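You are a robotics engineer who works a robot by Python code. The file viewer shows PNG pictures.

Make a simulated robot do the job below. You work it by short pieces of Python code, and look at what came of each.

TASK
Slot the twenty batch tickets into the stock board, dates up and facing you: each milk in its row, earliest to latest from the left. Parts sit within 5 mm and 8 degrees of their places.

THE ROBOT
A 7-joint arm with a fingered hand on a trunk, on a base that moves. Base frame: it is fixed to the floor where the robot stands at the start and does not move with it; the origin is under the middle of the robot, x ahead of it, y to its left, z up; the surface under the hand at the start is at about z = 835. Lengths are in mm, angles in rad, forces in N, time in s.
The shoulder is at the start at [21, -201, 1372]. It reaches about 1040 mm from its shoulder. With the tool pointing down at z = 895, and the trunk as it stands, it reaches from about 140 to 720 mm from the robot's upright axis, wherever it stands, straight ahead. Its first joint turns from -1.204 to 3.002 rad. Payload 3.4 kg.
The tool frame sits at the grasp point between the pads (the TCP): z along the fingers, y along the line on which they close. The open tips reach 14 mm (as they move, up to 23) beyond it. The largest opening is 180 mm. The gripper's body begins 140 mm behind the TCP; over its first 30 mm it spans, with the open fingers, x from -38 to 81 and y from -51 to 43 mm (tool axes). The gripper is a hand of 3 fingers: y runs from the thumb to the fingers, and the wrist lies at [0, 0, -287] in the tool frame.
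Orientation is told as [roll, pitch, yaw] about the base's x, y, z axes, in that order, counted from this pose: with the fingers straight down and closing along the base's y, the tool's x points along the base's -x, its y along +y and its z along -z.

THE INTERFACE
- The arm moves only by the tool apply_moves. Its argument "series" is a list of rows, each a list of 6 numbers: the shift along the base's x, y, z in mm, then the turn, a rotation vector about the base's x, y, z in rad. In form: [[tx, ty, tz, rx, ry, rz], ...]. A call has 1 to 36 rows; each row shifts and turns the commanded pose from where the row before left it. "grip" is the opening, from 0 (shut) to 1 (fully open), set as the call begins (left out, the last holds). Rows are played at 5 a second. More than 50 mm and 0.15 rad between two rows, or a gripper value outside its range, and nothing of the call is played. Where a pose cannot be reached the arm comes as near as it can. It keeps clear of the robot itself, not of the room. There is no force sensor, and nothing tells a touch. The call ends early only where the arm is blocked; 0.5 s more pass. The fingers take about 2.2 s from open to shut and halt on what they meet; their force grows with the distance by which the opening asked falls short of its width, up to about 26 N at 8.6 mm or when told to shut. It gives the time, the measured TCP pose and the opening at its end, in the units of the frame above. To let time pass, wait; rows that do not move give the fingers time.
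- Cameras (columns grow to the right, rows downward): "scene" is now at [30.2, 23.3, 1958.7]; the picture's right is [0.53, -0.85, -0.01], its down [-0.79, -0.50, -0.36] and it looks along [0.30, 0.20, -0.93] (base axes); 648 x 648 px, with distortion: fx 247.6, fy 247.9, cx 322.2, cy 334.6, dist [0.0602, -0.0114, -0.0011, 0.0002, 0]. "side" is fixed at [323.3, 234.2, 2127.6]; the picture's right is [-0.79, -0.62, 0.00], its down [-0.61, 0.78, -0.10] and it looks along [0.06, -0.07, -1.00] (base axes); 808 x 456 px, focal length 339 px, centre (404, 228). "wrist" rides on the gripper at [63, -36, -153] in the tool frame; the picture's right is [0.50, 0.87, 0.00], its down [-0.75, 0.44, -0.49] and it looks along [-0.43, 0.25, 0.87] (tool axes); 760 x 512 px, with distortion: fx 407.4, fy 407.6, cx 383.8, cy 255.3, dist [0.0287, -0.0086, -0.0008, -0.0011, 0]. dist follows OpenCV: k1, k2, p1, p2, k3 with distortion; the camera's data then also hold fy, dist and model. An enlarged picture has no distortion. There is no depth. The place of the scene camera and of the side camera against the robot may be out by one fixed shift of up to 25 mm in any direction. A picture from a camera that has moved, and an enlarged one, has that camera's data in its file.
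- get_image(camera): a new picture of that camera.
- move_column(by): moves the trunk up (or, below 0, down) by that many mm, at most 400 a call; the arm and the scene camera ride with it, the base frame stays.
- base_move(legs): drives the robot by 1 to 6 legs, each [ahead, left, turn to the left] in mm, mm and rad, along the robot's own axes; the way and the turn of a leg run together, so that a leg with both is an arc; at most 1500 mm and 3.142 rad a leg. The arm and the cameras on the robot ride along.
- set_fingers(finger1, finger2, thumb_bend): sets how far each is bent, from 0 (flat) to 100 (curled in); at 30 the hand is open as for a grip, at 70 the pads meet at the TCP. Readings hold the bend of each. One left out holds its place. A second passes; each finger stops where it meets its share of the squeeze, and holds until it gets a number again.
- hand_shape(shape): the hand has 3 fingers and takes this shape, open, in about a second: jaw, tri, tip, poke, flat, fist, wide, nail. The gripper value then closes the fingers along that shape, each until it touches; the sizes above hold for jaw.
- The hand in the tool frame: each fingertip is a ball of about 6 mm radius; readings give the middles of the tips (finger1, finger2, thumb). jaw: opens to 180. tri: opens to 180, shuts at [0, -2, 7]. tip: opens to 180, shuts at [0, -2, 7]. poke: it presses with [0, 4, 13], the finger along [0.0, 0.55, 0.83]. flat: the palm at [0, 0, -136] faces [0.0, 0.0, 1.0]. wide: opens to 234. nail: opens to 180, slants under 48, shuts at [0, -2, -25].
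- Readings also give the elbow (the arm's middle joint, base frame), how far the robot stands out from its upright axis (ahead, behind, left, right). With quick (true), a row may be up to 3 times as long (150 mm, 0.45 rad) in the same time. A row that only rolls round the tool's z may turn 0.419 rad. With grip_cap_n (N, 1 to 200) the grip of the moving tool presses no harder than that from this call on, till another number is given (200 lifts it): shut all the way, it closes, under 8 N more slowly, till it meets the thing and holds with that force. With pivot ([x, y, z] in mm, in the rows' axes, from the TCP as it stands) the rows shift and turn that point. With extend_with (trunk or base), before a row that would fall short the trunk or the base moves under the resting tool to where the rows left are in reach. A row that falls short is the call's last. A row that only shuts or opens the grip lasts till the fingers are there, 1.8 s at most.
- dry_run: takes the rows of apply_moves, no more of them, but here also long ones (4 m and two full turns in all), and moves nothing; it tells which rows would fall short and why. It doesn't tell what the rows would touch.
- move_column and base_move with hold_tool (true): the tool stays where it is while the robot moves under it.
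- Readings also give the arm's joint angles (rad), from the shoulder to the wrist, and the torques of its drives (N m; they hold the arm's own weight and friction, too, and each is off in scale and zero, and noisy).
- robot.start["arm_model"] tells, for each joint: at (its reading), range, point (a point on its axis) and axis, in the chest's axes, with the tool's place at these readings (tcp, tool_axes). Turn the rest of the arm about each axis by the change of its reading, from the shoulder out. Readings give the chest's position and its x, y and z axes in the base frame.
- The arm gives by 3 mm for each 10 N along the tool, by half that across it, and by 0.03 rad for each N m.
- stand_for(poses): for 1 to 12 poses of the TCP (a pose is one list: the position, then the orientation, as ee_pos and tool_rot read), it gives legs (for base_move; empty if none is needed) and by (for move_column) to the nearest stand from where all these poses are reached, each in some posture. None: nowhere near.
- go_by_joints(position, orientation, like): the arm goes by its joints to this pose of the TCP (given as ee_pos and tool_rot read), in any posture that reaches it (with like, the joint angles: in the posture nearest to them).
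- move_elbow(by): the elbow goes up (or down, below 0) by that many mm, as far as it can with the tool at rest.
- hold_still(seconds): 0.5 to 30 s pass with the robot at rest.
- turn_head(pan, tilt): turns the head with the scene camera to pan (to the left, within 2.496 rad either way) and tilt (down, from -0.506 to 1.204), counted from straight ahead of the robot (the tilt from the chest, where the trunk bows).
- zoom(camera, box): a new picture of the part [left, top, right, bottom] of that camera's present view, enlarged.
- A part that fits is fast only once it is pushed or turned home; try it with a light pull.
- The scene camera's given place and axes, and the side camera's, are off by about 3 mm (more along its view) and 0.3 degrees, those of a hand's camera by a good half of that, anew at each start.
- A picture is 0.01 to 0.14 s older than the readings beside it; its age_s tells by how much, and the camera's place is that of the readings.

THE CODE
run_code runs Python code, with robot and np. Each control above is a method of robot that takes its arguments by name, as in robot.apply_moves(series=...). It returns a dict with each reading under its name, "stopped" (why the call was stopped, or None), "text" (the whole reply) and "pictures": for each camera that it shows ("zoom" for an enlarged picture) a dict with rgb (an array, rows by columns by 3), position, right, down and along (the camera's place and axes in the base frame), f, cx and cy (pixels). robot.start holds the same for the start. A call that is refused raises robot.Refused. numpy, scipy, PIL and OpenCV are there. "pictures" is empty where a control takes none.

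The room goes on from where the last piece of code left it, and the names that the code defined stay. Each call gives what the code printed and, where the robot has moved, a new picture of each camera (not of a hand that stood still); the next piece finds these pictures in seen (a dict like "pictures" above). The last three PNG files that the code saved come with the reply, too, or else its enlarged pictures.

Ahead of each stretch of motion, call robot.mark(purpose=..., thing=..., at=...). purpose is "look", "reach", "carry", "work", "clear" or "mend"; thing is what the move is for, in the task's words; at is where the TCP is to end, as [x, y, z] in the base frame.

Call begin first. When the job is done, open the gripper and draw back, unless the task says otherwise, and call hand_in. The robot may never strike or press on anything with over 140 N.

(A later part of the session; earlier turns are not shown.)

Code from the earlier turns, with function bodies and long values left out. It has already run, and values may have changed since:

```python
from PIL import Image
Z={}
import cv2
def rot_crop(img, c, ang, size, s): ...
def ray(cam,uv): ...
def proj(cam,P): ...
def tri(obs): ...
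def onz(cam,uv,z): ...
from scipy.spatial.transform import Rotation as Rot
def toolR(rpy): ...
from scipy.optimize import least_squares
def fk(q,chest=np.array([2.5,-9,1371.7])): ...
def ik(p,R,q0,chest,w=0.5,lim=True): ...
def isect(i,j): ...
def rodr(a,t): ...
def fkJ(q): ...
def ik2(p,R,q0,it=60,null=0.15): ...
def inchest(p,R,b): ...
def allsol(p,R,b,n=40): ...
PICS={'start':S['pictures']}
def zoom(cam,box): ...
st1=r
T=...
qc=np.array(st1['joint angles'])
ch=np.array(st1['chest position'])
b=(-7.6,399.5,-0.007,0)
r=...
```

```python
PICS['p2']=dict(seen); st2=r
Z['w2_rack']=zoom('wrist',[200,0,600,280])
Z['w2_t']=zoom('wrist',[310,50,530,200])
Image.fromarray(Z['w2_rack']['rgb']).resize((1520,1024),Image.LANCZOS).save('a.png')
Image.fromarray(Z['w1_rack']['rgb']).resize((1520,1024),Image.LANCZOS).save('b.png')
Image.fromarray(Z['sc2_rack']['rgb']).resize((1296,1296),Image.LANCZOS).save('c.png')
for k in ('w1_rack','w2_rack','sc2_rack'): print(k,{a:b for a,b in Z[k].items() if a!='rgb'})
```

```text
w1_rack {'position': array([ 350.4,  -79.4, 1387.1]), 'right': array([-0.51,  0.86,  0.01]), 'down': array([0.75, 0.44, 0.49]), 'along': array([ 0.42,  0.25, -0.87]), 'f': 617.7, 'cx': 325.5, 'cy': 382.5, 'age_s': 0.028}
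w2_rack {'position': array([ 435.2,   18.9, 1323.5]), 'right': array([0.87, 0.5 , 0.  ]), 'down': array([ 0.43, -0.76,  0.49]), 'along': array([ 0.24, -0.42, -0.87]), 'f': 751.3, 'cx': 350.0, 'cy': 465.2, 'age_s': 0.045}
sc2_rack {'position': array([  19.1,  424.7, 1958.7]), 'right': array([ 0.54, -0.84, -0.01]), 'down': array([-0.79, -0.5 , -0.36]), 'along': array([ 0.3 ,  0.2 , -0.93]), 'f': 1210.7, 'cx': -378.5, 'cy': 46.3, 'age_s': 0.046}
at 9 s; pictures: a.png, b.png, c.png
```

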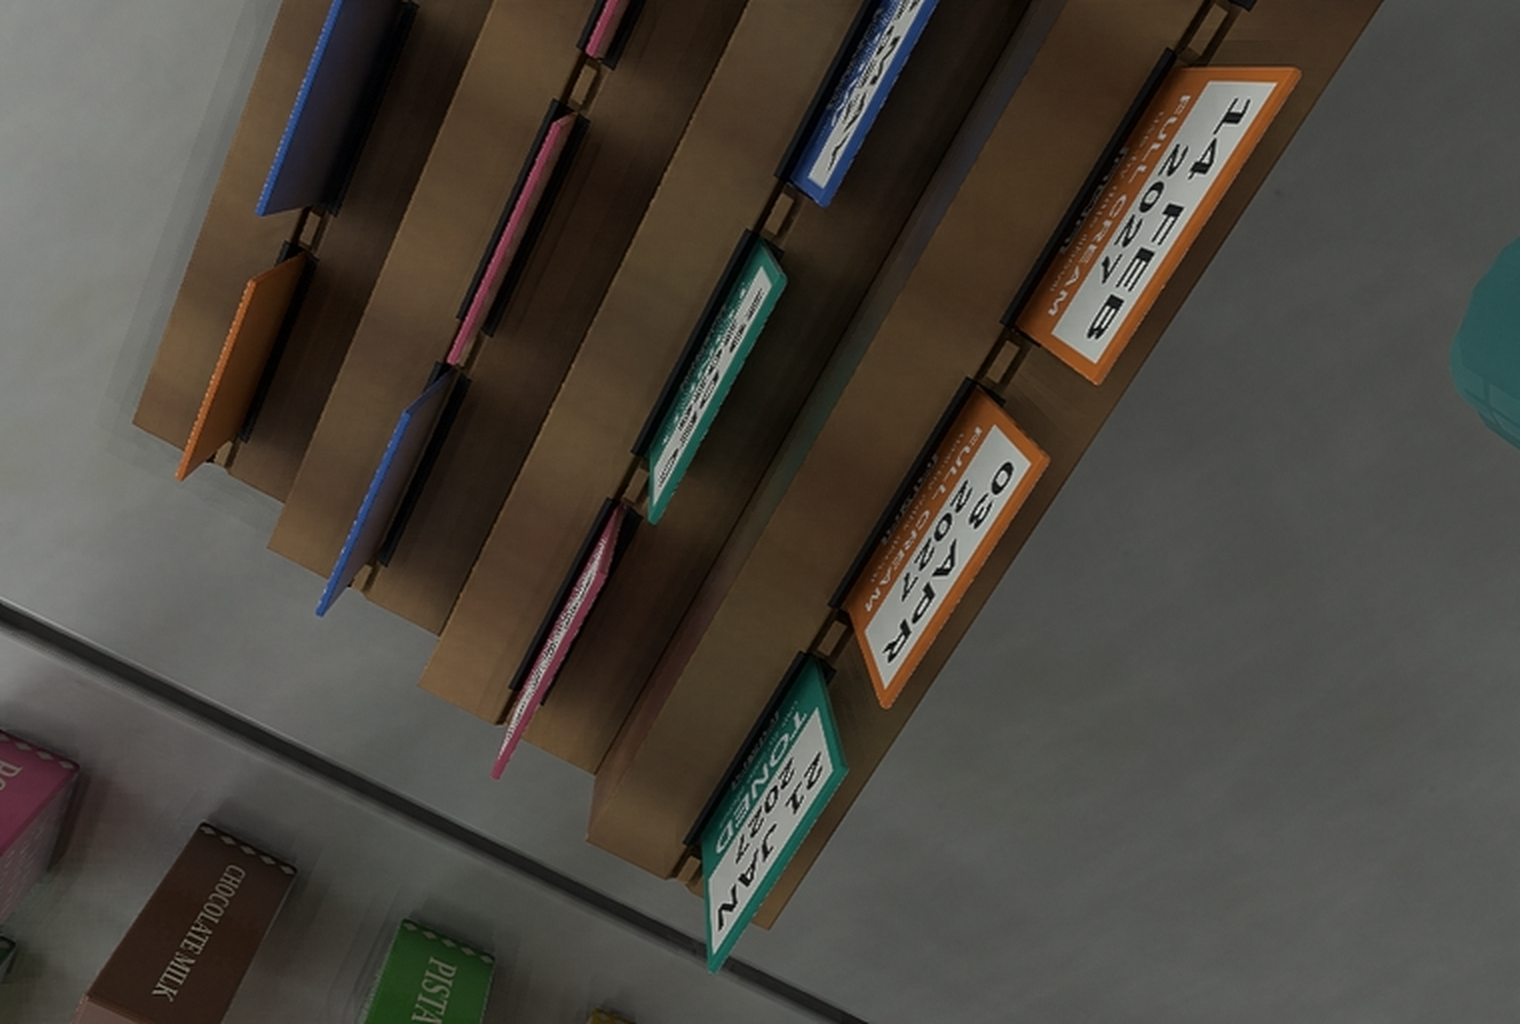

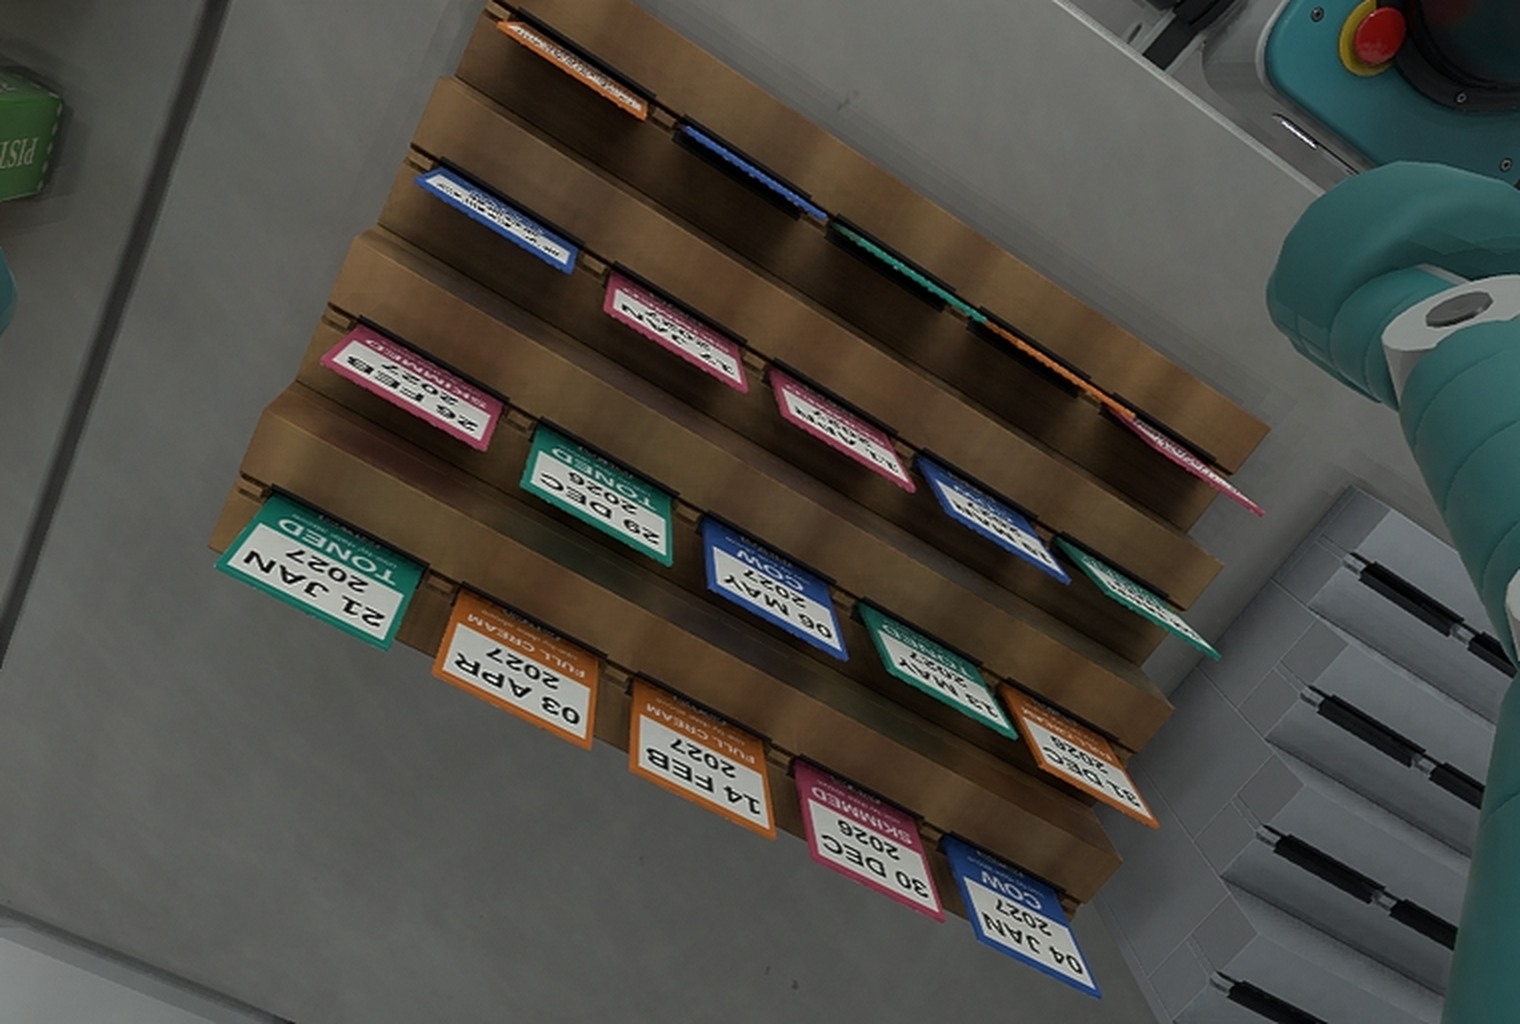

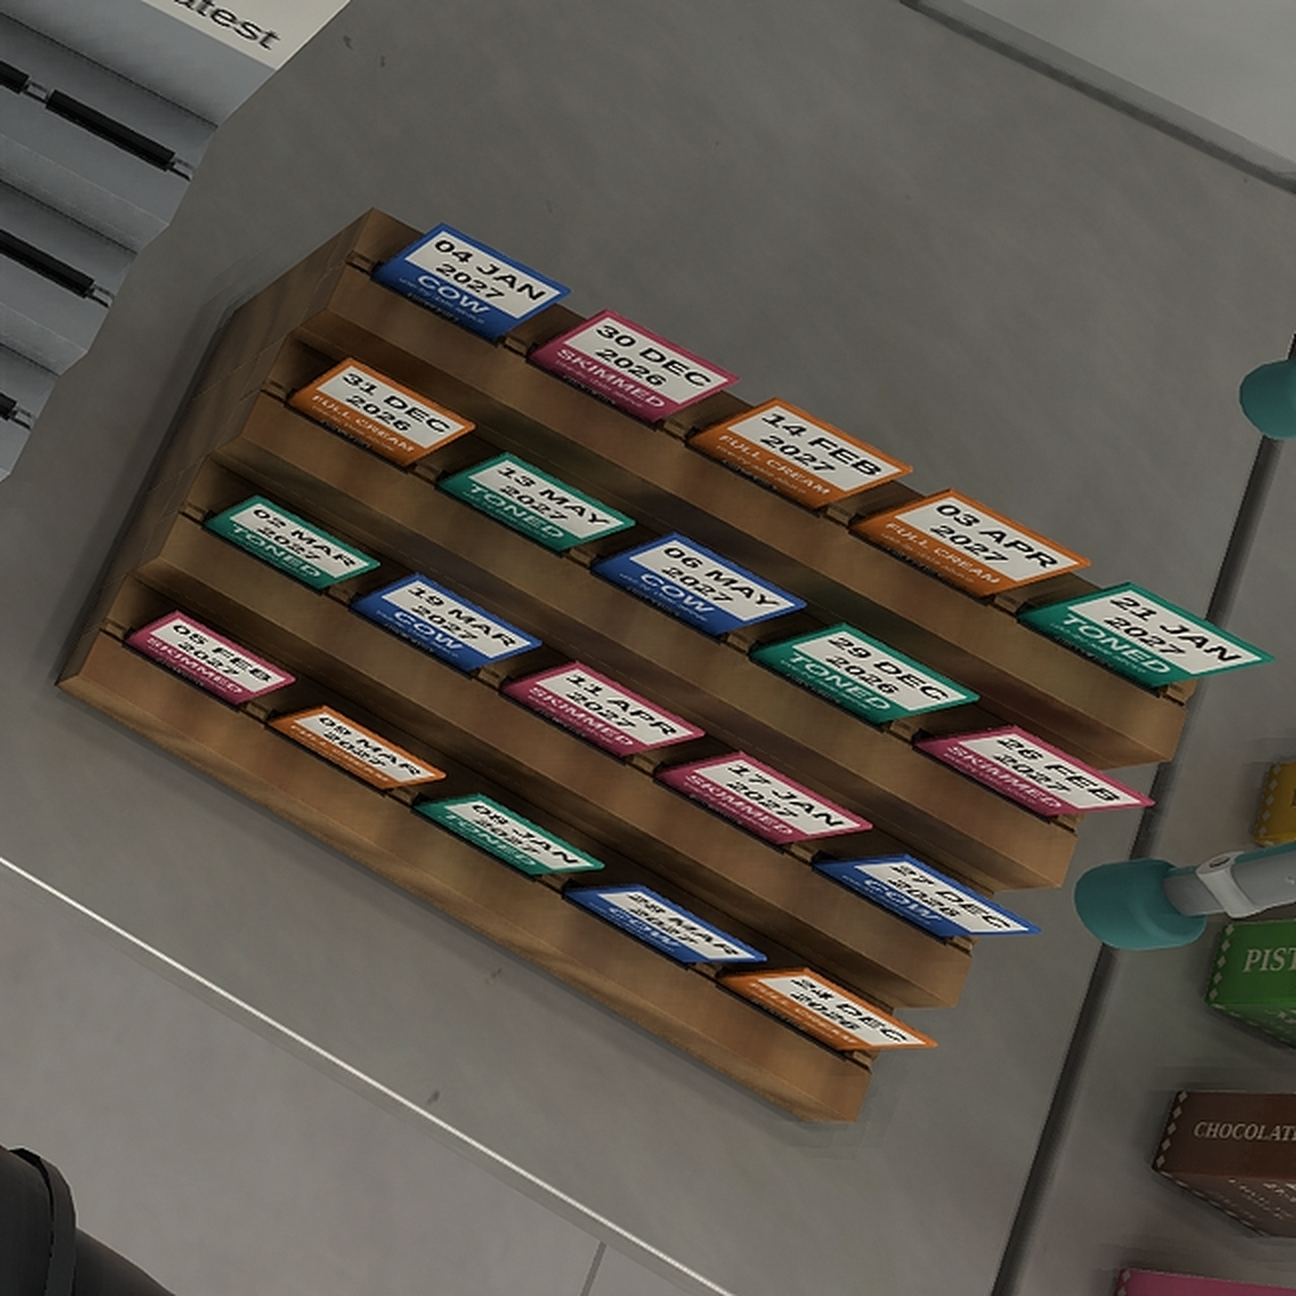

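```python
def un2(p,s=2): return ((p[0]+0.5)/s-0.5,(p[1]+0.5)/s-0.5)
OBS=[] # (view,kind,r,c,side,uv)
def addrows(view,d,f):
    for (r_,c_),(tl,tr) in d.items():
        if tl: OBS.append((view,'T',r_,c_,1,f(tl)))
        if tr: OBS.append((view,'T',r_,c_,-1,f(tr)))
w1={(3,4):((387,649),(218,566)),(3,3):((589,746),(433,673)),(3,2):((774,836),(630,768)),(3,1):((943,920),(808,857)),(3,0):((1101,996),(976,937)),
(2,4):((486,448),(320,360)),(2,3):((671,563),(519,485)),(2,2):((847,658),(707,586)),(2,1):((1016,739),(883,672)),(2,0):((1159,826),(1035,765)),
(1,4):((571,271),(416,181)),(1,3):((747,391),(605,310)),(1,2):((914,490),(779,415)),(1,1):((1069,582),(943,513)),(1,0):((1220,657),(1099,592)),
(0,4):((646,117),(499,26)),(0,3):((826,218),None),(0,2):((984,320),None),(0,1):((1134,415),None),(0,0):((1264,514),None)}
s2={(3,0):((441,224),(570,290)),(3,1):((606,311),(739,379)),(3,2):((775,399),(913,469)),(3,3):((947,490),(1091,563)),(3,4):((1128,583),(1275,659)),
(2,0):((351,358),(475,425)),(2,1):((503,453),(635,523)),(2,2):((671,533),(806,604)),(2,3):((843,624),(980,697)),(2,4):((1014,727),(1155,803)),
(1,0):((255,496),(380,565)),(1,1):((415,574),(542,643)),(1,2):((576,663),(705,733)),(1,3):((738,753),(873,826)),(1,4):((906,855),(1041,931)),
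(0,0):((175,611),(295,678)),(0,1):((321,707),(446,776)),(0,2):((477,794),(605,865)),(0,3):((636,886),(767,959)),(0,4):((803,968),(937,1044))}
s1={(3,0):((106,77),(311,86)),(3,1):((364,87),(574,96)),(3,2):((629,98),(846,106)),(3,3):((902,108),(1124,117)),(3,4):((1183,120),(1410,127)),
(2,0):((99,322),(302,331)),(2,1):((351,349),(558,359)),(2,2):((613,349),(825,358)),(2,3):((880,362),(1097,372)),(2,4):((1154,391),(1377,402)),
(1,0):((92,572),(291,583)),(1,1):((342,573),(545,585)),(1,2):((597,590),(805,602)),(1,3):((858,606),(1071,618)),(1,4):((1127,638),(1344,650)),
(0,0):((89,785),(282,797)),(0,1):((330,817),(529,830)),(0,2):((580,835),(783,848)),(0,3):((836,855),(1045,868)),(0,4):((1100,859),(1313,873))}
w2={(3,2):((1298,68),(1097,383)),(3,3):((1046,457),(886,708)),(3,4):((846,769),(714,972)),(2,2):(None,(825,205)),(2,3):((783,276),(654,522)),(2,4):((598,580),(496,778)),
(1,3):((559,120),(453,364)),(1,4):((406,413),(321,615)),(0,3):(None,(261,214)),(0,4):((250,282),(181,479)),(1,2):(None,(591,57))}
M=cv2.getRotationMatrix2D((335,325),25,2.7); M[0,2]+=750-335; M[1,2]+=550-325; Mi=cv2.invertAffineTransform(M)
addrows('w1_rack',w1,un2); addrows('sc2_rack',s2,un2); addrows('w2_rack',w2,un2); addrows('sc_rack',s1,lambda p:tuple(Mi@[p[0],p[1],1]))
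for k in w2:
    for i in (0,1):
        if w2[k][i] and w1[k][i]: print(k,i,tri([(Z['w1_rack'],un2(w1[k][i])),(Z['w2_rack'],un2(w2[k][i]))]), tri([(Z['sc2_rack'],un2(s2[k][i])),(Z['sc_rack'],Mi@[*s1[k][i],1])]))
# liners
def blobs(cam,th,amin):
    g=cv2.GaussianBlur(cam['rgb'].max(2),(0,0),0.7); m=(g<th).astype(np.uint8)
    m=cv2.morphologyEx(m,cv2.MORPH_OPEN,np.ones((3,3),np.uint8))
    n,l,st,ce=cv2.connectedComponentsWithStats(m)
    return [(ce[i],st[i,4]) for i in range(1,n) if st[i,4]>amin]
for k in ('sc_board','sc2_board','sd_board'):
    print(k,[(c.round(1).tolist(),int(a)) for c,a in blobs(Z[k],38,120)])
```

```text
(3, 2) 0 (array([ 517.07,   68.22, 1048.04]), [0.98, 0.98]) (array([ 526.98,   57.1 , 1043.7 ]), [0.88, 0.88])
(3, 2) 1 (array([ 517.72,   14.19, 1049.88]), [0.8, 0.8]) (array([ 529.29,    2.96, 1042.3 ]), [1.15, 1.15])
(3, 3) 0 (array([ 517.89,   -0.45, 1048.61]), [0.83, 0.83]) (array([ 529.24,  -10.88, 1041.83]), [0.58, 0.58])
(3, 3) 1 (array([ 518.31,  -53.55, 1051.26]), [0.75, 0.75]) (array([ 530.35,  -64.88, 1042.46]), [0.96, 0.96])
(3, 4) 0 (array([ 519.02,  -68.64, 1049.35]), [0.73, 0.73]) (array([ 530.73,  -79.12, 1041.88]), [0.94, 0.94])
(3, 4) 1 (array([ 519.27, -121.28, 1050.41]), [0.52, 0.52]) (array([ 531.77, -132.78, 1042.69]), [0.81, 0.81])
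(2, 2) 1 (array([ 466.08,   13.4 , 1009.5 ]), [1.2, 1.2]) (array([ 477.55,    1.86, 1002.09]), [0.9, 0.9])
(2, 3) 0 (array([ 465.44,   -0.89, 1009.45]), [0.94, 0.94]) (array([ 476.74,  -11.95, 1004.01]), [1.03, 1.03])
(2, 3) 1 (array([ 466.99,  -54.68, 1009.5 ]), [1.29, 1.29]) (array([ 478.54,  -65.93, 1003.09]), [0.99, 0.99])
(2, 4) 0 (array([ 461.43,  -69.41, 1013.77]), [0.26, 0.26]) (array([ 474.11,  -80.08, 1003.76]), [1.05, 1.05])
(2, 4) 1 (array([ 463.65, -123.09, 1008.78]), [0.94, 0.94]) (array([ 475.65, -134.13, 1002.93]), [0.95, 0.95])
(1, 3) 0 (array([413.46,  -1.23, 968.57]), [1.19, 1.19]) (array([425.07, -12.94, 962.85]), [0.85, 0.85])
(1, 3) 1 (array([414.78, -54.95, 971.22]), [0.84, 0.84]) (array([426.48, -67.02, 963.33]), [0.95, 0.95])
(1, 4) 0 (array([410.05, -69.88, 970.56]), [0.89, 0.89]) (array([422.36, -81.27, 963.67]), [1.23, 1.23])
(1, 4) 1 (array([ 411.52, -123.2 ,  969.53]), [0.81, 0.81]) (array([ 423.94, -135.1 ,  962.46]), [0.78, 0.78])
(0, 4) 0 (array([362.01, -70.49, 931.71]), [0.79, 0.79]) (array([375.01, -82.09, 922.17]), [0.97, 0.97])
(0, 4) 1 (array([ 363.56, -123.65,  929.82]), [0.77, 0.77]) (array([ 376.02, -135.89,  923.19]), [0.74, 0.74])
(1, 2) 1 (array([414.23,  11.99, 970.77]), [1.39, 1.39]) (array([425.34,   0.71, 962.55]), [1.08, 1.08])
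sc_board [([195.2, 179.9], 276), ([253.7, 238.0], 549), ([169.8, 249.9], 434), ([318.8, 272.1], 566), ([228.1, 307.9], 541), ([385.4, 306.8], 585), ([146.1, 318.4], 631), ([291.3, 341.9], 559), ([453.1, 342.1], 617), ([202.9, 375.2], 527), ([356.2, 376.7], 578), ([522.7, 378.5], 650), ([121.0, 383.1], 626), ([265.2, 409.4], 552), ([423.4, 412.7], 603), ([178.8, 440.2], 518), ([328.4, 444.3], 569), ([491.1, 449.1], 642), ([239.9, 474.7], 535), ([393.6, 480.1], 592), ([301.7, 509.5], 562), ([459.8, 516.6], 624), ([365.2, 545.4], 584), ([621.8, 574.1], 476), ([429.9, 582.0], 610), ([585.0, 635.2], 392)]
sc2_board [([173.1, 112.1], 319), ([237.8, 173.3], 560), ([147.1, 178.0], 474), ([303.9, 208.2], 584), ([205.8, 235.7], 555), ([118.0, 239.0], 645), ([371.7, 244.2], 608), ([270.6, 271.0], 588), ([441.2, 280.9], 632), ([175.0, 295.8], 549), ([88.5, 297.9], 686), ([336.2, 306.6], 602), ([512.1, 318.4], 657), ([238.3, 331.2], 568), ([404.0, 343.5], 633), ([145.9, 354.1], 532), ([302.5, 367.1], 591), ([473.5, 381.3], 642), ([206.9, 389.0], 550), ([368.3, 403.8], 602), ([269.5, 424.9], 557), ([435.9, 441.5], 611), ([612.5, 432.7], 311), ([530.2, 494.9], 695), ([334.2, 461.9], 566), ([399.8, 499.5], 576), ([584.5, 499.0], 634), ([640.2, 538.8], 256), ([552.3, 555.5], 705), ([70.8, 606.5], 1530), ([621.3, 597.8], 993), ([92.2, 621.9], 955), ([114.3, 634.0], 401)]
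sd_board [([559.5, 7.4], 238), ([677.2, 15.7], 771), ([606.9, 29.4], 707), ([801.0, 29.8], 128), ([641.1, 58.0], 658), ([460.0, 78.9], 368), ([502.2, 108.4], 339), ([421.7, 128.0], 368), ([762.1, 153.7], 1446), ([541.9, 136.2], 313), ([717.0, 150.8], 587), ([465.4, 156.0], 345), ([578.9, 162.7], 299), ([383.1, 177.5], 369), ([506.2, 182.7], 313), ([427.9, 204.5], 341), ([544.6, 207.8], 301), ([343.9, 227.9], 381), ([470.7, 228.9], 309), ([390.3, 253.2], 350), ([509.8, 253.3], 291), ([304.6, 278.2], 388), ([434.0, 276.6], 324), ([474.8, 299.2], 302), ([352.4, 302.1], 357), ([397.2, 324.5], 328), ([243.8, 328.3], 573), ([439.5, 345.4], 306), ([292.9, 351.9], 477), ([343.3, 371.5], 642)]
at 9 s; pictures: none, as the robot has not moved
```

```python
L={'sc_board':[[(178.8,440.2),(239.9,474.7),(301.7,509.5),(365.2,545.4),(429.9,582.0)],[(202.9,375.2),(265.2,409.4),(328.4,444.3),(393.6,480.1),(459.8,516.6)],[(228.1,307.9),(291.3,341.9),(356.2,376.7),(423.4,412.7),(491.1,449.1)],[(253.7,238.0),(318.8,272.1),(385.4,306.8),(453.1,342.1),(522.7,378.5)]],
'sc2_board':[[(145.9,354.1),(206.9,389.0),(269.5,424.9),(334.2,461.9),(399.8,499.5)],[(175.0,295.8),(238.3,331.2),(302.5,367.1),(368.3,403.8),(435.9,441.5)],[(205.8,235.7),(270.6,271.0),(336.2,306.6),(404.0,343.5),(473.5,381.3)],[(237.8,173.3),(303.9,208.2),(371.7,244.2),(441.2,280.9),(512.1,318.4)]],
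'sd_board':[[(439.5,345.4),(474.8,299.2),(509.8,253.3),(544.6,207.8),(578.9,162.7)],[(397.2,324.5),(434.0,276.6),(470.7,228.9),(506.2,182.7),(541.9,136.2)],[(352.4,302.1),(390.3,253.2),(427.9,204.5),(465.4,156.0),(502.2,108.4)],[(304.6,278.2),(343.9,227.9),(383.1,177.5),(421.7,128.0),(460.0,78.9)]]}
OBS=[o for o in OBS if o[1]=='T']
for v in L:
    for r_ in range(4):
        for c_ in range(5): OBS.append((v,'B',r_,c_,(0,0),L[v][r_][c_]))
# liner corners in wrist view (w1_slot, 2x): (front/back, left/right)
for r_,c_,sd_,uv in [(3,4,(-1,-1),(430,429)),(3,4,(1,-1),(364,494)),(3,4,(-1,1),(822,630)),(3,4,(1,1),(755,691)),(3,3,(-1,-1),(904,671)),(3,3,(1,-1),(836,732)),(2,4,(-1,1),(990,63)),(2,4,(1,1),(923,128)),(2,3,(-1,-1),(1069,107)),(2,3,(1,-1),(1000,171))]:
    OBS.append(('w1_slot','B',r_,c_,sd_,un2(uv)))
for r_,c_,sd_,uv in [(3,4,(-1,-1),(393,250)),(3,4,(-1,1),(802,459)),(3,3,(-1,-1),(888,503)),(3,3,(-1,1),(1265,698)),(3,2,(-1,-1),(1344,737)),(2,3,(-1,-1),(1092,74)),(2,3,(-1,1),(1452,277)),(2,4,(-1,1),(1009,29)),(3,3,(1,-1),(857,565)),(3,2,(1,-1),(1311,793))]:
    OBS.append(('w1_t','R',r_,c_,sd_,un2(uv)))
for r_,c_,sd_,uv in [(3,2,(-1,1),(1167,48)),(3,2,(-1,-1),(1003,322)),(3,3,(-1,1),(967,379)),(3,3,(-1,-1),(829,605)),(3,4,(-1,1),(802,652)),(3,4,(-1,-1),(685,841)),(2,3,(-1,1),(747,230)),(2,3,(-1,-1),(632,455)),(2,4,(-1,1),(608,498)),(1,3,(-1,1),(555,100)),(1,3,(1,1),(587,114)),(1,3,(1,-1),(489,335)),(1,4,(1,1),(470,378)),(1,4,(1,-1),(386,566)),(0,4,(-1,1),(287,241)),(0,4,(1,1),(317,256)),(0,3,(1,-1),(336,215)),(0,3,(1,1),(418,4))]:
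    OBS.append(('w2_rack','R',r_,c_,sd_,un2(uv)))
GRP={'w1_rack':0,'w1_slot':0,'w1_t':0,'w2_rack':1,'sc_rack':2,'sc_board':2,'sc2_rack':3,'sc2_board':3,'sd_board':4,'sd_rack':4}
def adj(cam,d):
    c=dict(cam); R=Rot.from_rotvec(d[3:6]).as_matrix()
    c['position']=cam['position']+d[:3]
    for k in ('right','down','along'): c[k]=R@cam[k]
    return c
def slotP(g,org,r_,c_,dx=0,dy=0,dz=0):
    # g: rowpitch, rise, colpitch ; org: x,y,z,yaw of row 0, col 2 mouth centre
    l=np.array([g[0]*r_+dx,-g[2]*(c_-2)+dy,g[1]*r_+dz]); cs,sn=np.cos(org[3]),np.sin(org[3])
    return np.array([org[0]+cs*l[0]-sn*l[1],org[1]+sn*l[0]+cs*l[1],org[2]+l[2]])
def unpack(x):
    return dict(g=x[0:3],rack=x[3:7],board=x[7:11],w=x[11],h=x[12],lw=x[13],ll=x[14],cams=x[15:45].reshape(5,6),tk=x[45:].reshape(4,5,2))
def res(x):
    m=unpack(x); cams={v:adj(Z[v],m['cams'][GRP[v]]) for v in GRP}; out=[]
    for v,k,r_,c_,s,uv in OBS:
        if k=='T': P=slotP(m['g'],m['rack'],r_,c_,m['tk'][r_,c_,0],m['tk'][r_,c_,1]+s*m['w']/2,m['h'])
        else: P=slotP(m['g'],m['board'] if k=='B' else m['rack'],r_,c_,s[0]*m['lw']/2,s[1]*m['ll']/2,0)
        out+=list((proj(cams[v],P)[0]-uv)/0.7)
    sg=np.array([[1.5]*3+[.004]*3]*2+[[20]*3+[.006]*3]*3)
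    out+=list((m['cams']/sg).ravel()); out+=list((m['tk']/[4,1.5]).ravel())
    out+=list((m['cams'][2]-m['cams'][3])/np.array([3,3,1.5,.003,.003,.003]))
    return np.array(out)
x0=np.r_[52,40,68,362,37,880,0.01,353,458,865,0.01,54,50,12,56,np.zeros(30),np.zeros(40)]
sol=least_squares(res,x0,loss='soft_l1',x_scale='jac'); MD=unpack(sol.x)
np.set_printoptions(precision=3)
for k,v in MD.items(): print(k,v if k!='tk' else (v[...,0].round(1),v[...,1].round(1)))
e=res(sol.x)[:2*len(OBS)].reshape(-1,2)*0.7
for v in GRP:
    ii=[i for i,o in enumerate(OBS) if o[0]==v]
    if ii: print(v,np.sqrt((e[ii]**2).sum(1).mean()).round(2))
```

```text
g [51.812 39.791 67.559]
rack [358.774  36.889 875.498   0.018]
board [352.564 454.739 874.847   0.015]
w 53.49925408161725
h 56.77217959639913
lw 9.710429905465121
ll 55.43264729738316
cams [[-0.151 -0.114  0.038 -0.     0.     0.002]
 [ 0.298 -0.048 -0.073 -0.005 -0.001  0.001]
 [-9.178 10.469  5.214  0.002 -0.    -0.005]
 [-8.722  8.914  5.18   0.001  0.    -0.004]
 [-9.926 13.668 -3.871  0.     0.002  0.003]]
tk (array([[ 3.3, -1.4, -1.1, -1.6,  2.3],
       [-0.9,  3.1,  2.8,  2.4, -1.9],
       [ 3.4, -1. ,  2.6,  2.3, -2. ],
       [ 2.8,  2.7,  2.2,  2.1,  2.1]]), array([[ 0.7,  0.5,  0.5,  0.5,  0.4],
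       [ 0.2,  0.3,  0. ,  0.4,  0.1],
       [ 0. ,  0.3,  0.4,  0.2, -0.2],
       [-0. , -0.1,  0.2,  0. , -0.1]]))
w1_rack 1.2
w1_slot 0.71
w1_t 0.78
w2_rack 1.3
sc_rack 0.46
sc_board 0.3
sc2_rack 0.57
sc2_board 0.22
sd_board 0.23
at 9 s; pictures: none, as the robot has not moved
```

```python
def res2(x): return np.r_[res(x),(x[:3]-[52,40,68])/0.01]
sol=least_squares(res2,sol.x,loss='linear',x_scale='jac'); MD=unpack(sol.x)
for k,v in MD.items(): print(k,v if k!='tk' else (v[...,0].round(1),v[...,1].round(1)))
CMD={'p':np.array([470,-43,1170.]),'R':toolR([0,0,-1.5708])}
LOG=[]
def play(poses,grip=None,**kw):
    rows=[]; p,R=CMD['p'],CMD['R']
    for q,Q in poses:
        rows.append([float(v) for v in np.r_[q-p,Rot.from_matrix(Q@R.T).as_rotvec()]]); p,R=np.array(q,float),Q
    if grip is not None: kw['grip']=grip
    r=robot.apply_moves(series=rows,**kw)
    CMD['p'],CMD['R']=p,R
    dR=Rot.from_matrix(toolR(r['tool_rot'])@R.T).as_rotvec()
    LOG.append((p.copy(),R.copy(),{k:v for k,v in r.items() if k!='pictures'}))
    print('t',r['clock'],'cmd',p.round(1),'err',(np.array(r['ee_pos'])-p).round(1),dR.round(3),'gap',r['finger_gap'],'stopped',r['stopped'])
    return r
def line(p1,R1,n,ease=True,p0=None,Ra=None):
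    p0=CMD['p'] if p0 is None else p0; Ra=CMD['R'] if Ra is None else Ra
    w=Rot.from_matrix(R1@Ra.T).as_rotvec(); out=[]
    for i in range(1,n+1):
        s=i/n
        if ease: s=0.5-0.5*np.cos(np.pi*s)
        out.append((p0+(np.array(p1)-p0)*s,Rot.from_rotvec(w*s).as_matrix()@Ra))
    return out
def tickTop(r_,c_): return slotP(MD['g'],MD['rack'],r_,c_,MD['tk'][r_,c_,0],MD['tk'][r_,c_,1],MD['h'])
top=tickTop(2,3); print(top)
RG=toolR([0,0,-np.pi/2+MD['rack'][3]])
tgt=top+[5,0,62]
robot.mark(purpose='reach', thing='batch ticket TONED 29 DEC 2026', at=[float(v) for v in top+[5,0,0]])
r=play(line(tgt,RG,10),grip=0.19)
print(r['text'])
```

```text
g [52.003 40.002 67.997]
rack [359.182  37.211 872.935   0.018]
board [352.731 457.221 872.719   0.015]
w 53.79302270992546
h 57.105081700803844
lw 9.723695958947673
ll 55.81220299907787
cams [[ -0.293  -0.713   0.353   0.     -0.      0.002]
 [  0.488   0.518  -0.455  -0.006  -0.002   0.001]
 [-11.355  10.126   8.53    0.002  -0.001  -0.005]
 [-10.763  10.562   8.711   0.002  -0.     -0.004]
 [-12.51   13.889   0.932   0.001  -0.      0.003]]
tk (array([[ 3. , -1.6, -1.4, -1.8,  2. ],
       [-0.9,  3.1,  2.7,  2.3, -2.1],
       [ 3.3, -0.9,  2.6,  2.3, -2.1],
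       [ 2.9,  2.8,  2.2,  2.2,  2.1]]), array([[ 0.4,  0.4,  0.3,  0.5,  0.4],
       [-0.2,  0.1, -0.1,  0.5,  0.1],
       [-0.3,  0.1,  0.3,  0.2, -0.4],
       [-0.2, -0.3,  0.1,  0.1,  0. ]]))
[ 466.68   -28.666 1010.043]
t 11.8 cmd [ 471.7  -28.7 1072. ] err [-0.3 -0.8 -0. ] [-0.003 -0.    -0.004] gap 28.6 stopped None
clock: 11.8
ee_pos: [471.4, -29.5, 1072.0]
tool_rot: [0.0, -0.003, -1.557]
finger_gap: 28.6
shape: jaw
bend: [67.0, 67.0, 64.0]
fingertips: [[12.7, 7.5, 5.1], [-12.8, 6.8, 5.6], [-0.2, -17.5, 5.5]]
joint angles: [1.264, 1.337, -1.248, 2.018, 1.508, -1.625, 0.66]
joint torques: [13.04, 5.74, 7.9, 0.96, -0.68, 0.25, 0.11]
elbow: [130.4, -165.0, 1347.1]
joints allow a turn about the tool's z of: [2.269, -3.491]
trunk travel left (down, up): [-478.0, 65.0]
robot x, y, heading: [-12.0, 404.7, 0.011]
stands out: [530.0, 261.0, 250.0, 652.0]
chest position: [-7.5, 393.7, 1373.8]
chest axes: [[1.0, 0.0073, -0.0042], [-0.0072, 1.0, 0.0058], [0.0043, -0.0058, 1.0]]
head pan, tilt: [0.562, 1.201]
at 12 s; pictures: scene, wrist, side
```

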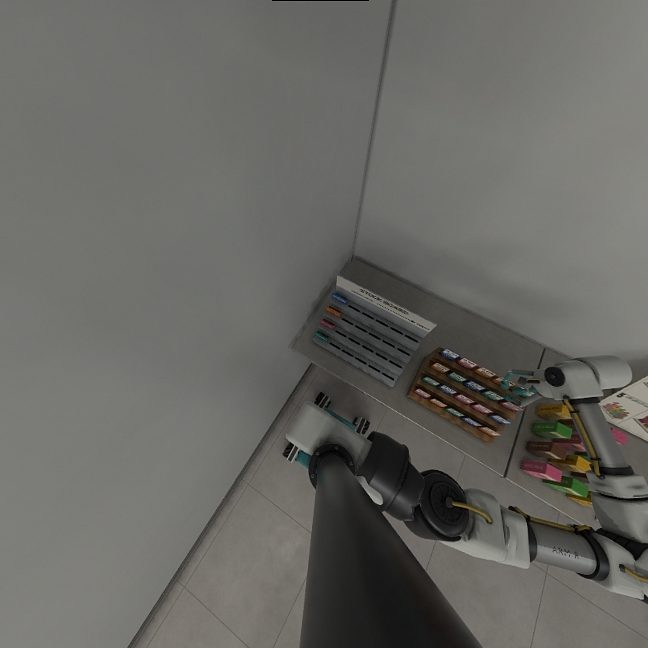

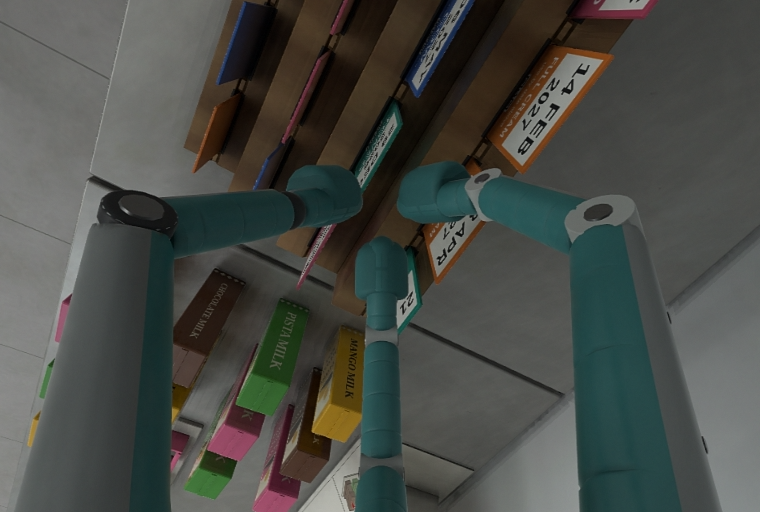

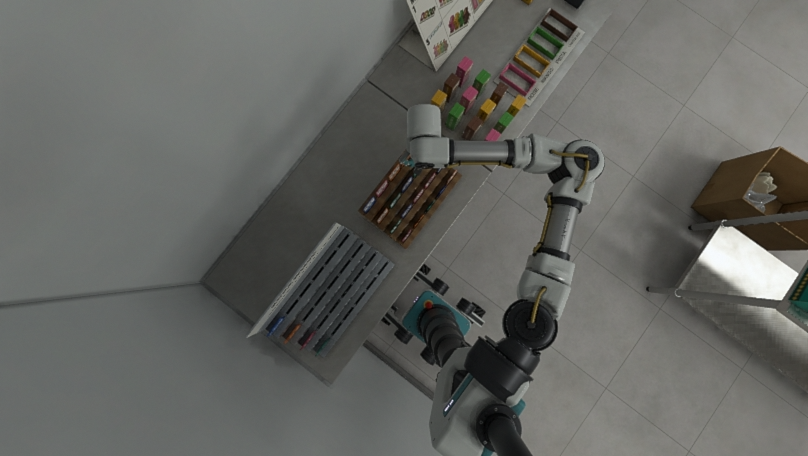

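```python
PICS['p3']=dict(seen); st3=r
g=robot.get_image(camera='wrist'); print({k:v for k,v in g.items() if k!='pictures'})
Z['w3_tips']=zoom('wrist',[265,130,530,350])
Z['sc3_hand']=zoom('scene',[475,335,583,443])
Z['w3_all']=zoom('wrist',[60,0,700,512])
Image.fromarray(Z['w3_tips']['rgb']).resize((1520,1024),Image.LANCZOS).save('a.png')
Image.fromarray(Z['sc3_hand']['rgb']).resize((1296,1296),Image.LANCZOS).save('b.png')
```

```text
{'stopped': None, 'text': 'taken', 'taken': ''}
at 12 s; pictures: a.png, b.png
```

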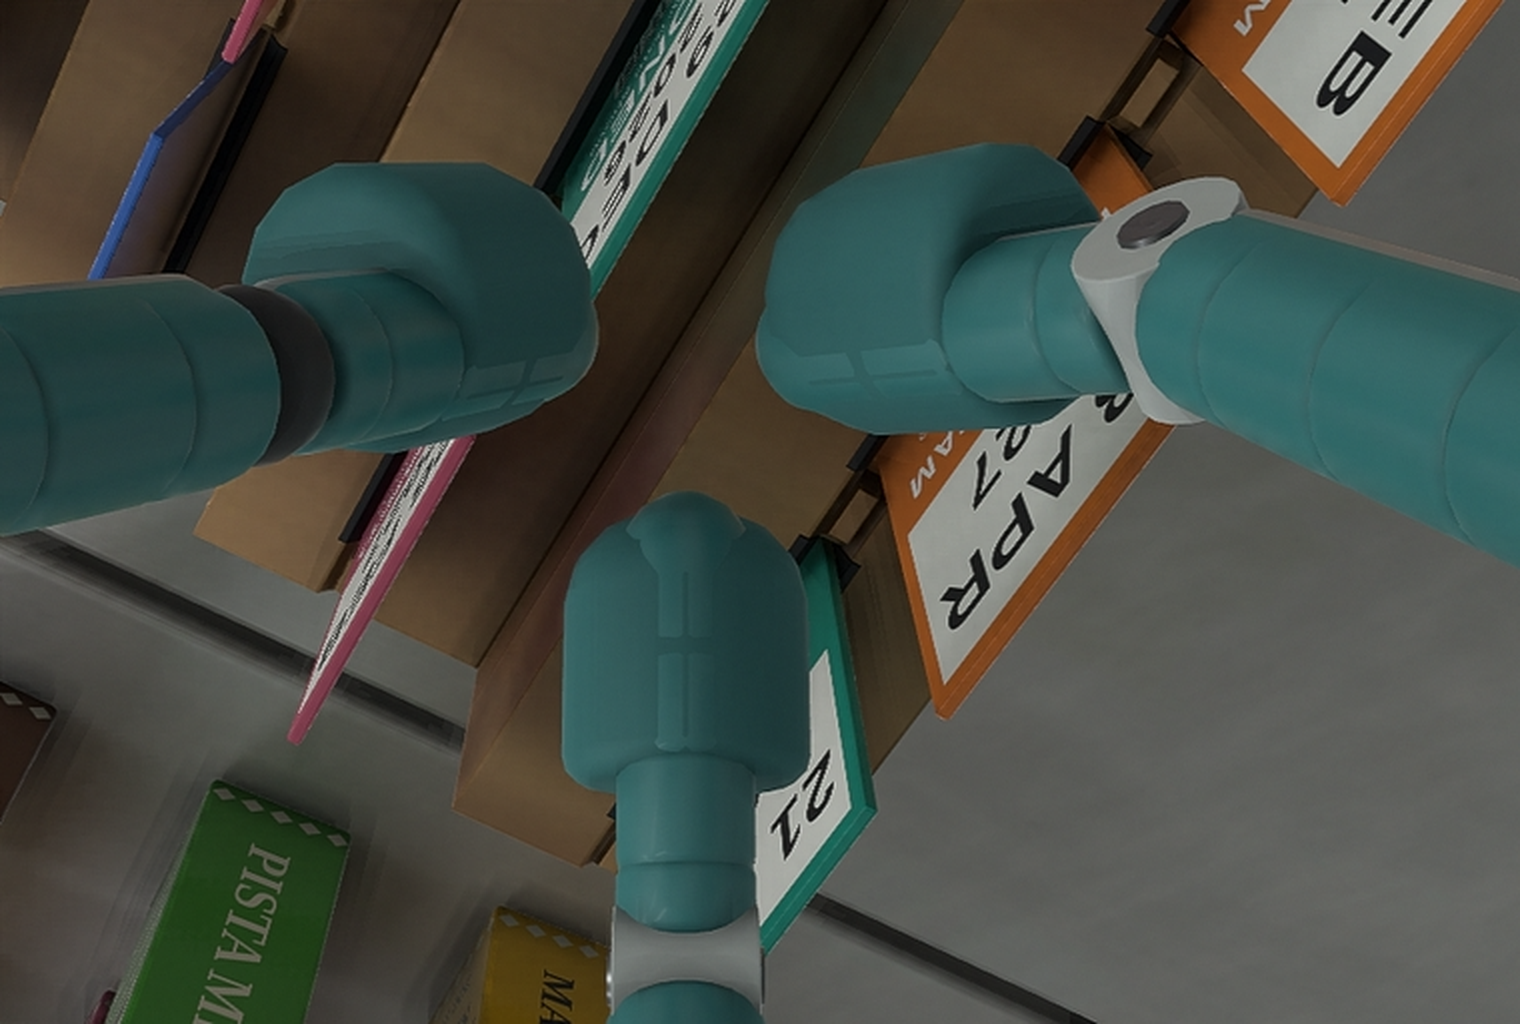

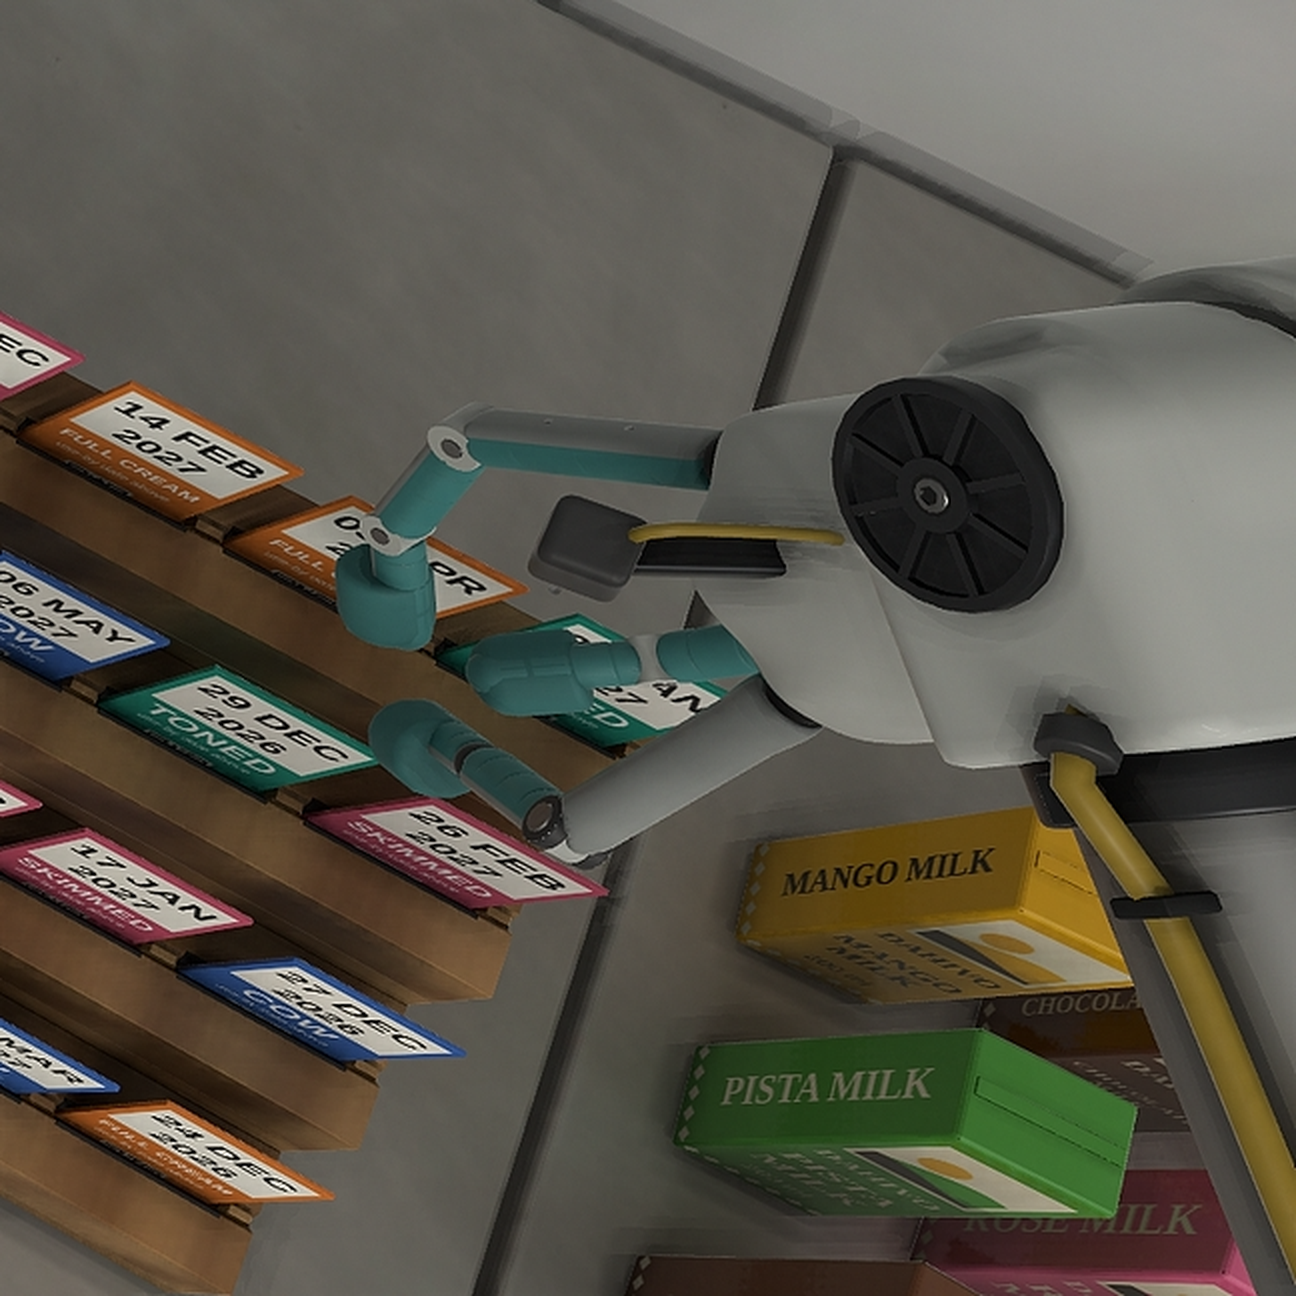

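```python
Rt=toolR(st3['tool_rot']); pt=np.array(st3['ee_pos']); w3=PICS['p3']['wrist']; s3=adj(Z['sc3_hand'],MD['cams'][3])
for n,a,b in [('f1 pip cap',(597,212),(452,447)),('f1 dip cap',(481,177),(379,535)),('th pip cap',(141,208),(540,817))]:
    p,e=tri([(w3,a),(s3,un2(b))]); q=Rt.T@(p-pt); print(n,q.round(1),e)
def draw(cam,pts,s=2,col=(255,0,0),img=None):
    im=cv2.resize(cam['rgb'],None,fx=s,fy=s,interpolation=cv2.INTER_CUBIC) if img is None else img
    for u in proj(cam,pts):
        u=(u+0.5)*s-0.5
        if np.all(np.abs(u)<1e4): cv2.circle(im,(int(u[0]*16),int(u[1]*16)),40,col,1,cv2.LINE_AA,4)
    return im
pts=[slotP(MD['g'],MD['rack'],r_,c_,MD['tk'][r_,c_,0],MD['tk'][r_,c_,1]+s*27,MD['h']) for r_ in range(4) for c_ in range(5) for s in (-1,1)]
pts+=[slotP(MD['g'],MD['rack'],r_,c_,a*4.86,s*28,0) for r_ in range(4) for c_ in range(5) for s in (-1,1) for a in (-1,1)]
tips=[pt+Rt@np.array(t) for t in st3['fingertips']]
Image.fromarray(draw(Z['w3_tips'],tips,col=(255,255,0),img=draw(Z['w3_tips'],pts))).save('a.png')
Image.fromarray(draw(s3,tips,col=(255,255,0),img=draw(s3,pts))).save('b.png')
cb=[adj(Z[v],MD['cams'][GRP[v]]) for v in ('sc_board','sc2_board','sd_board')]
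def toB(p,o=None):
    o=MD['board'] if o is None else o
    return rodr([0,0,1],-o[3])@(np.array(p)-o[:3])
p,e=tri([(cb[0],(589,281)),(cb[1],un2((1260,507))),(cb[2],(441,24))]); print('sign front top right',p,toB(p),e)
p,e=tri([(cb[0],(131,54)),(cb[1],un2((313,29))),(cb[2],(168,373))]); print('sign front top left',p,toB(p),e)
```

```text
f1 pip cap [ 56.1  20.8 -74.3] [1.5, 1.5]
f1 dip cap [ 43.8  10.3 -32.1] [0.87, 0.87]
th pip cap [  9.  -63.5 -75.5] [1.12, 1.12]
sign front top right [ 536.52   285.21  1128.816] [ 181.154 -174.783  256.097] [1.14, 1.39, 1.38]
sign front top left [ 528.789  702.227 1129.763] [179.759 242.303 257.044] [0.61, 1.41, 1.43]
at 12 s; pictures: a.png, b.png
```

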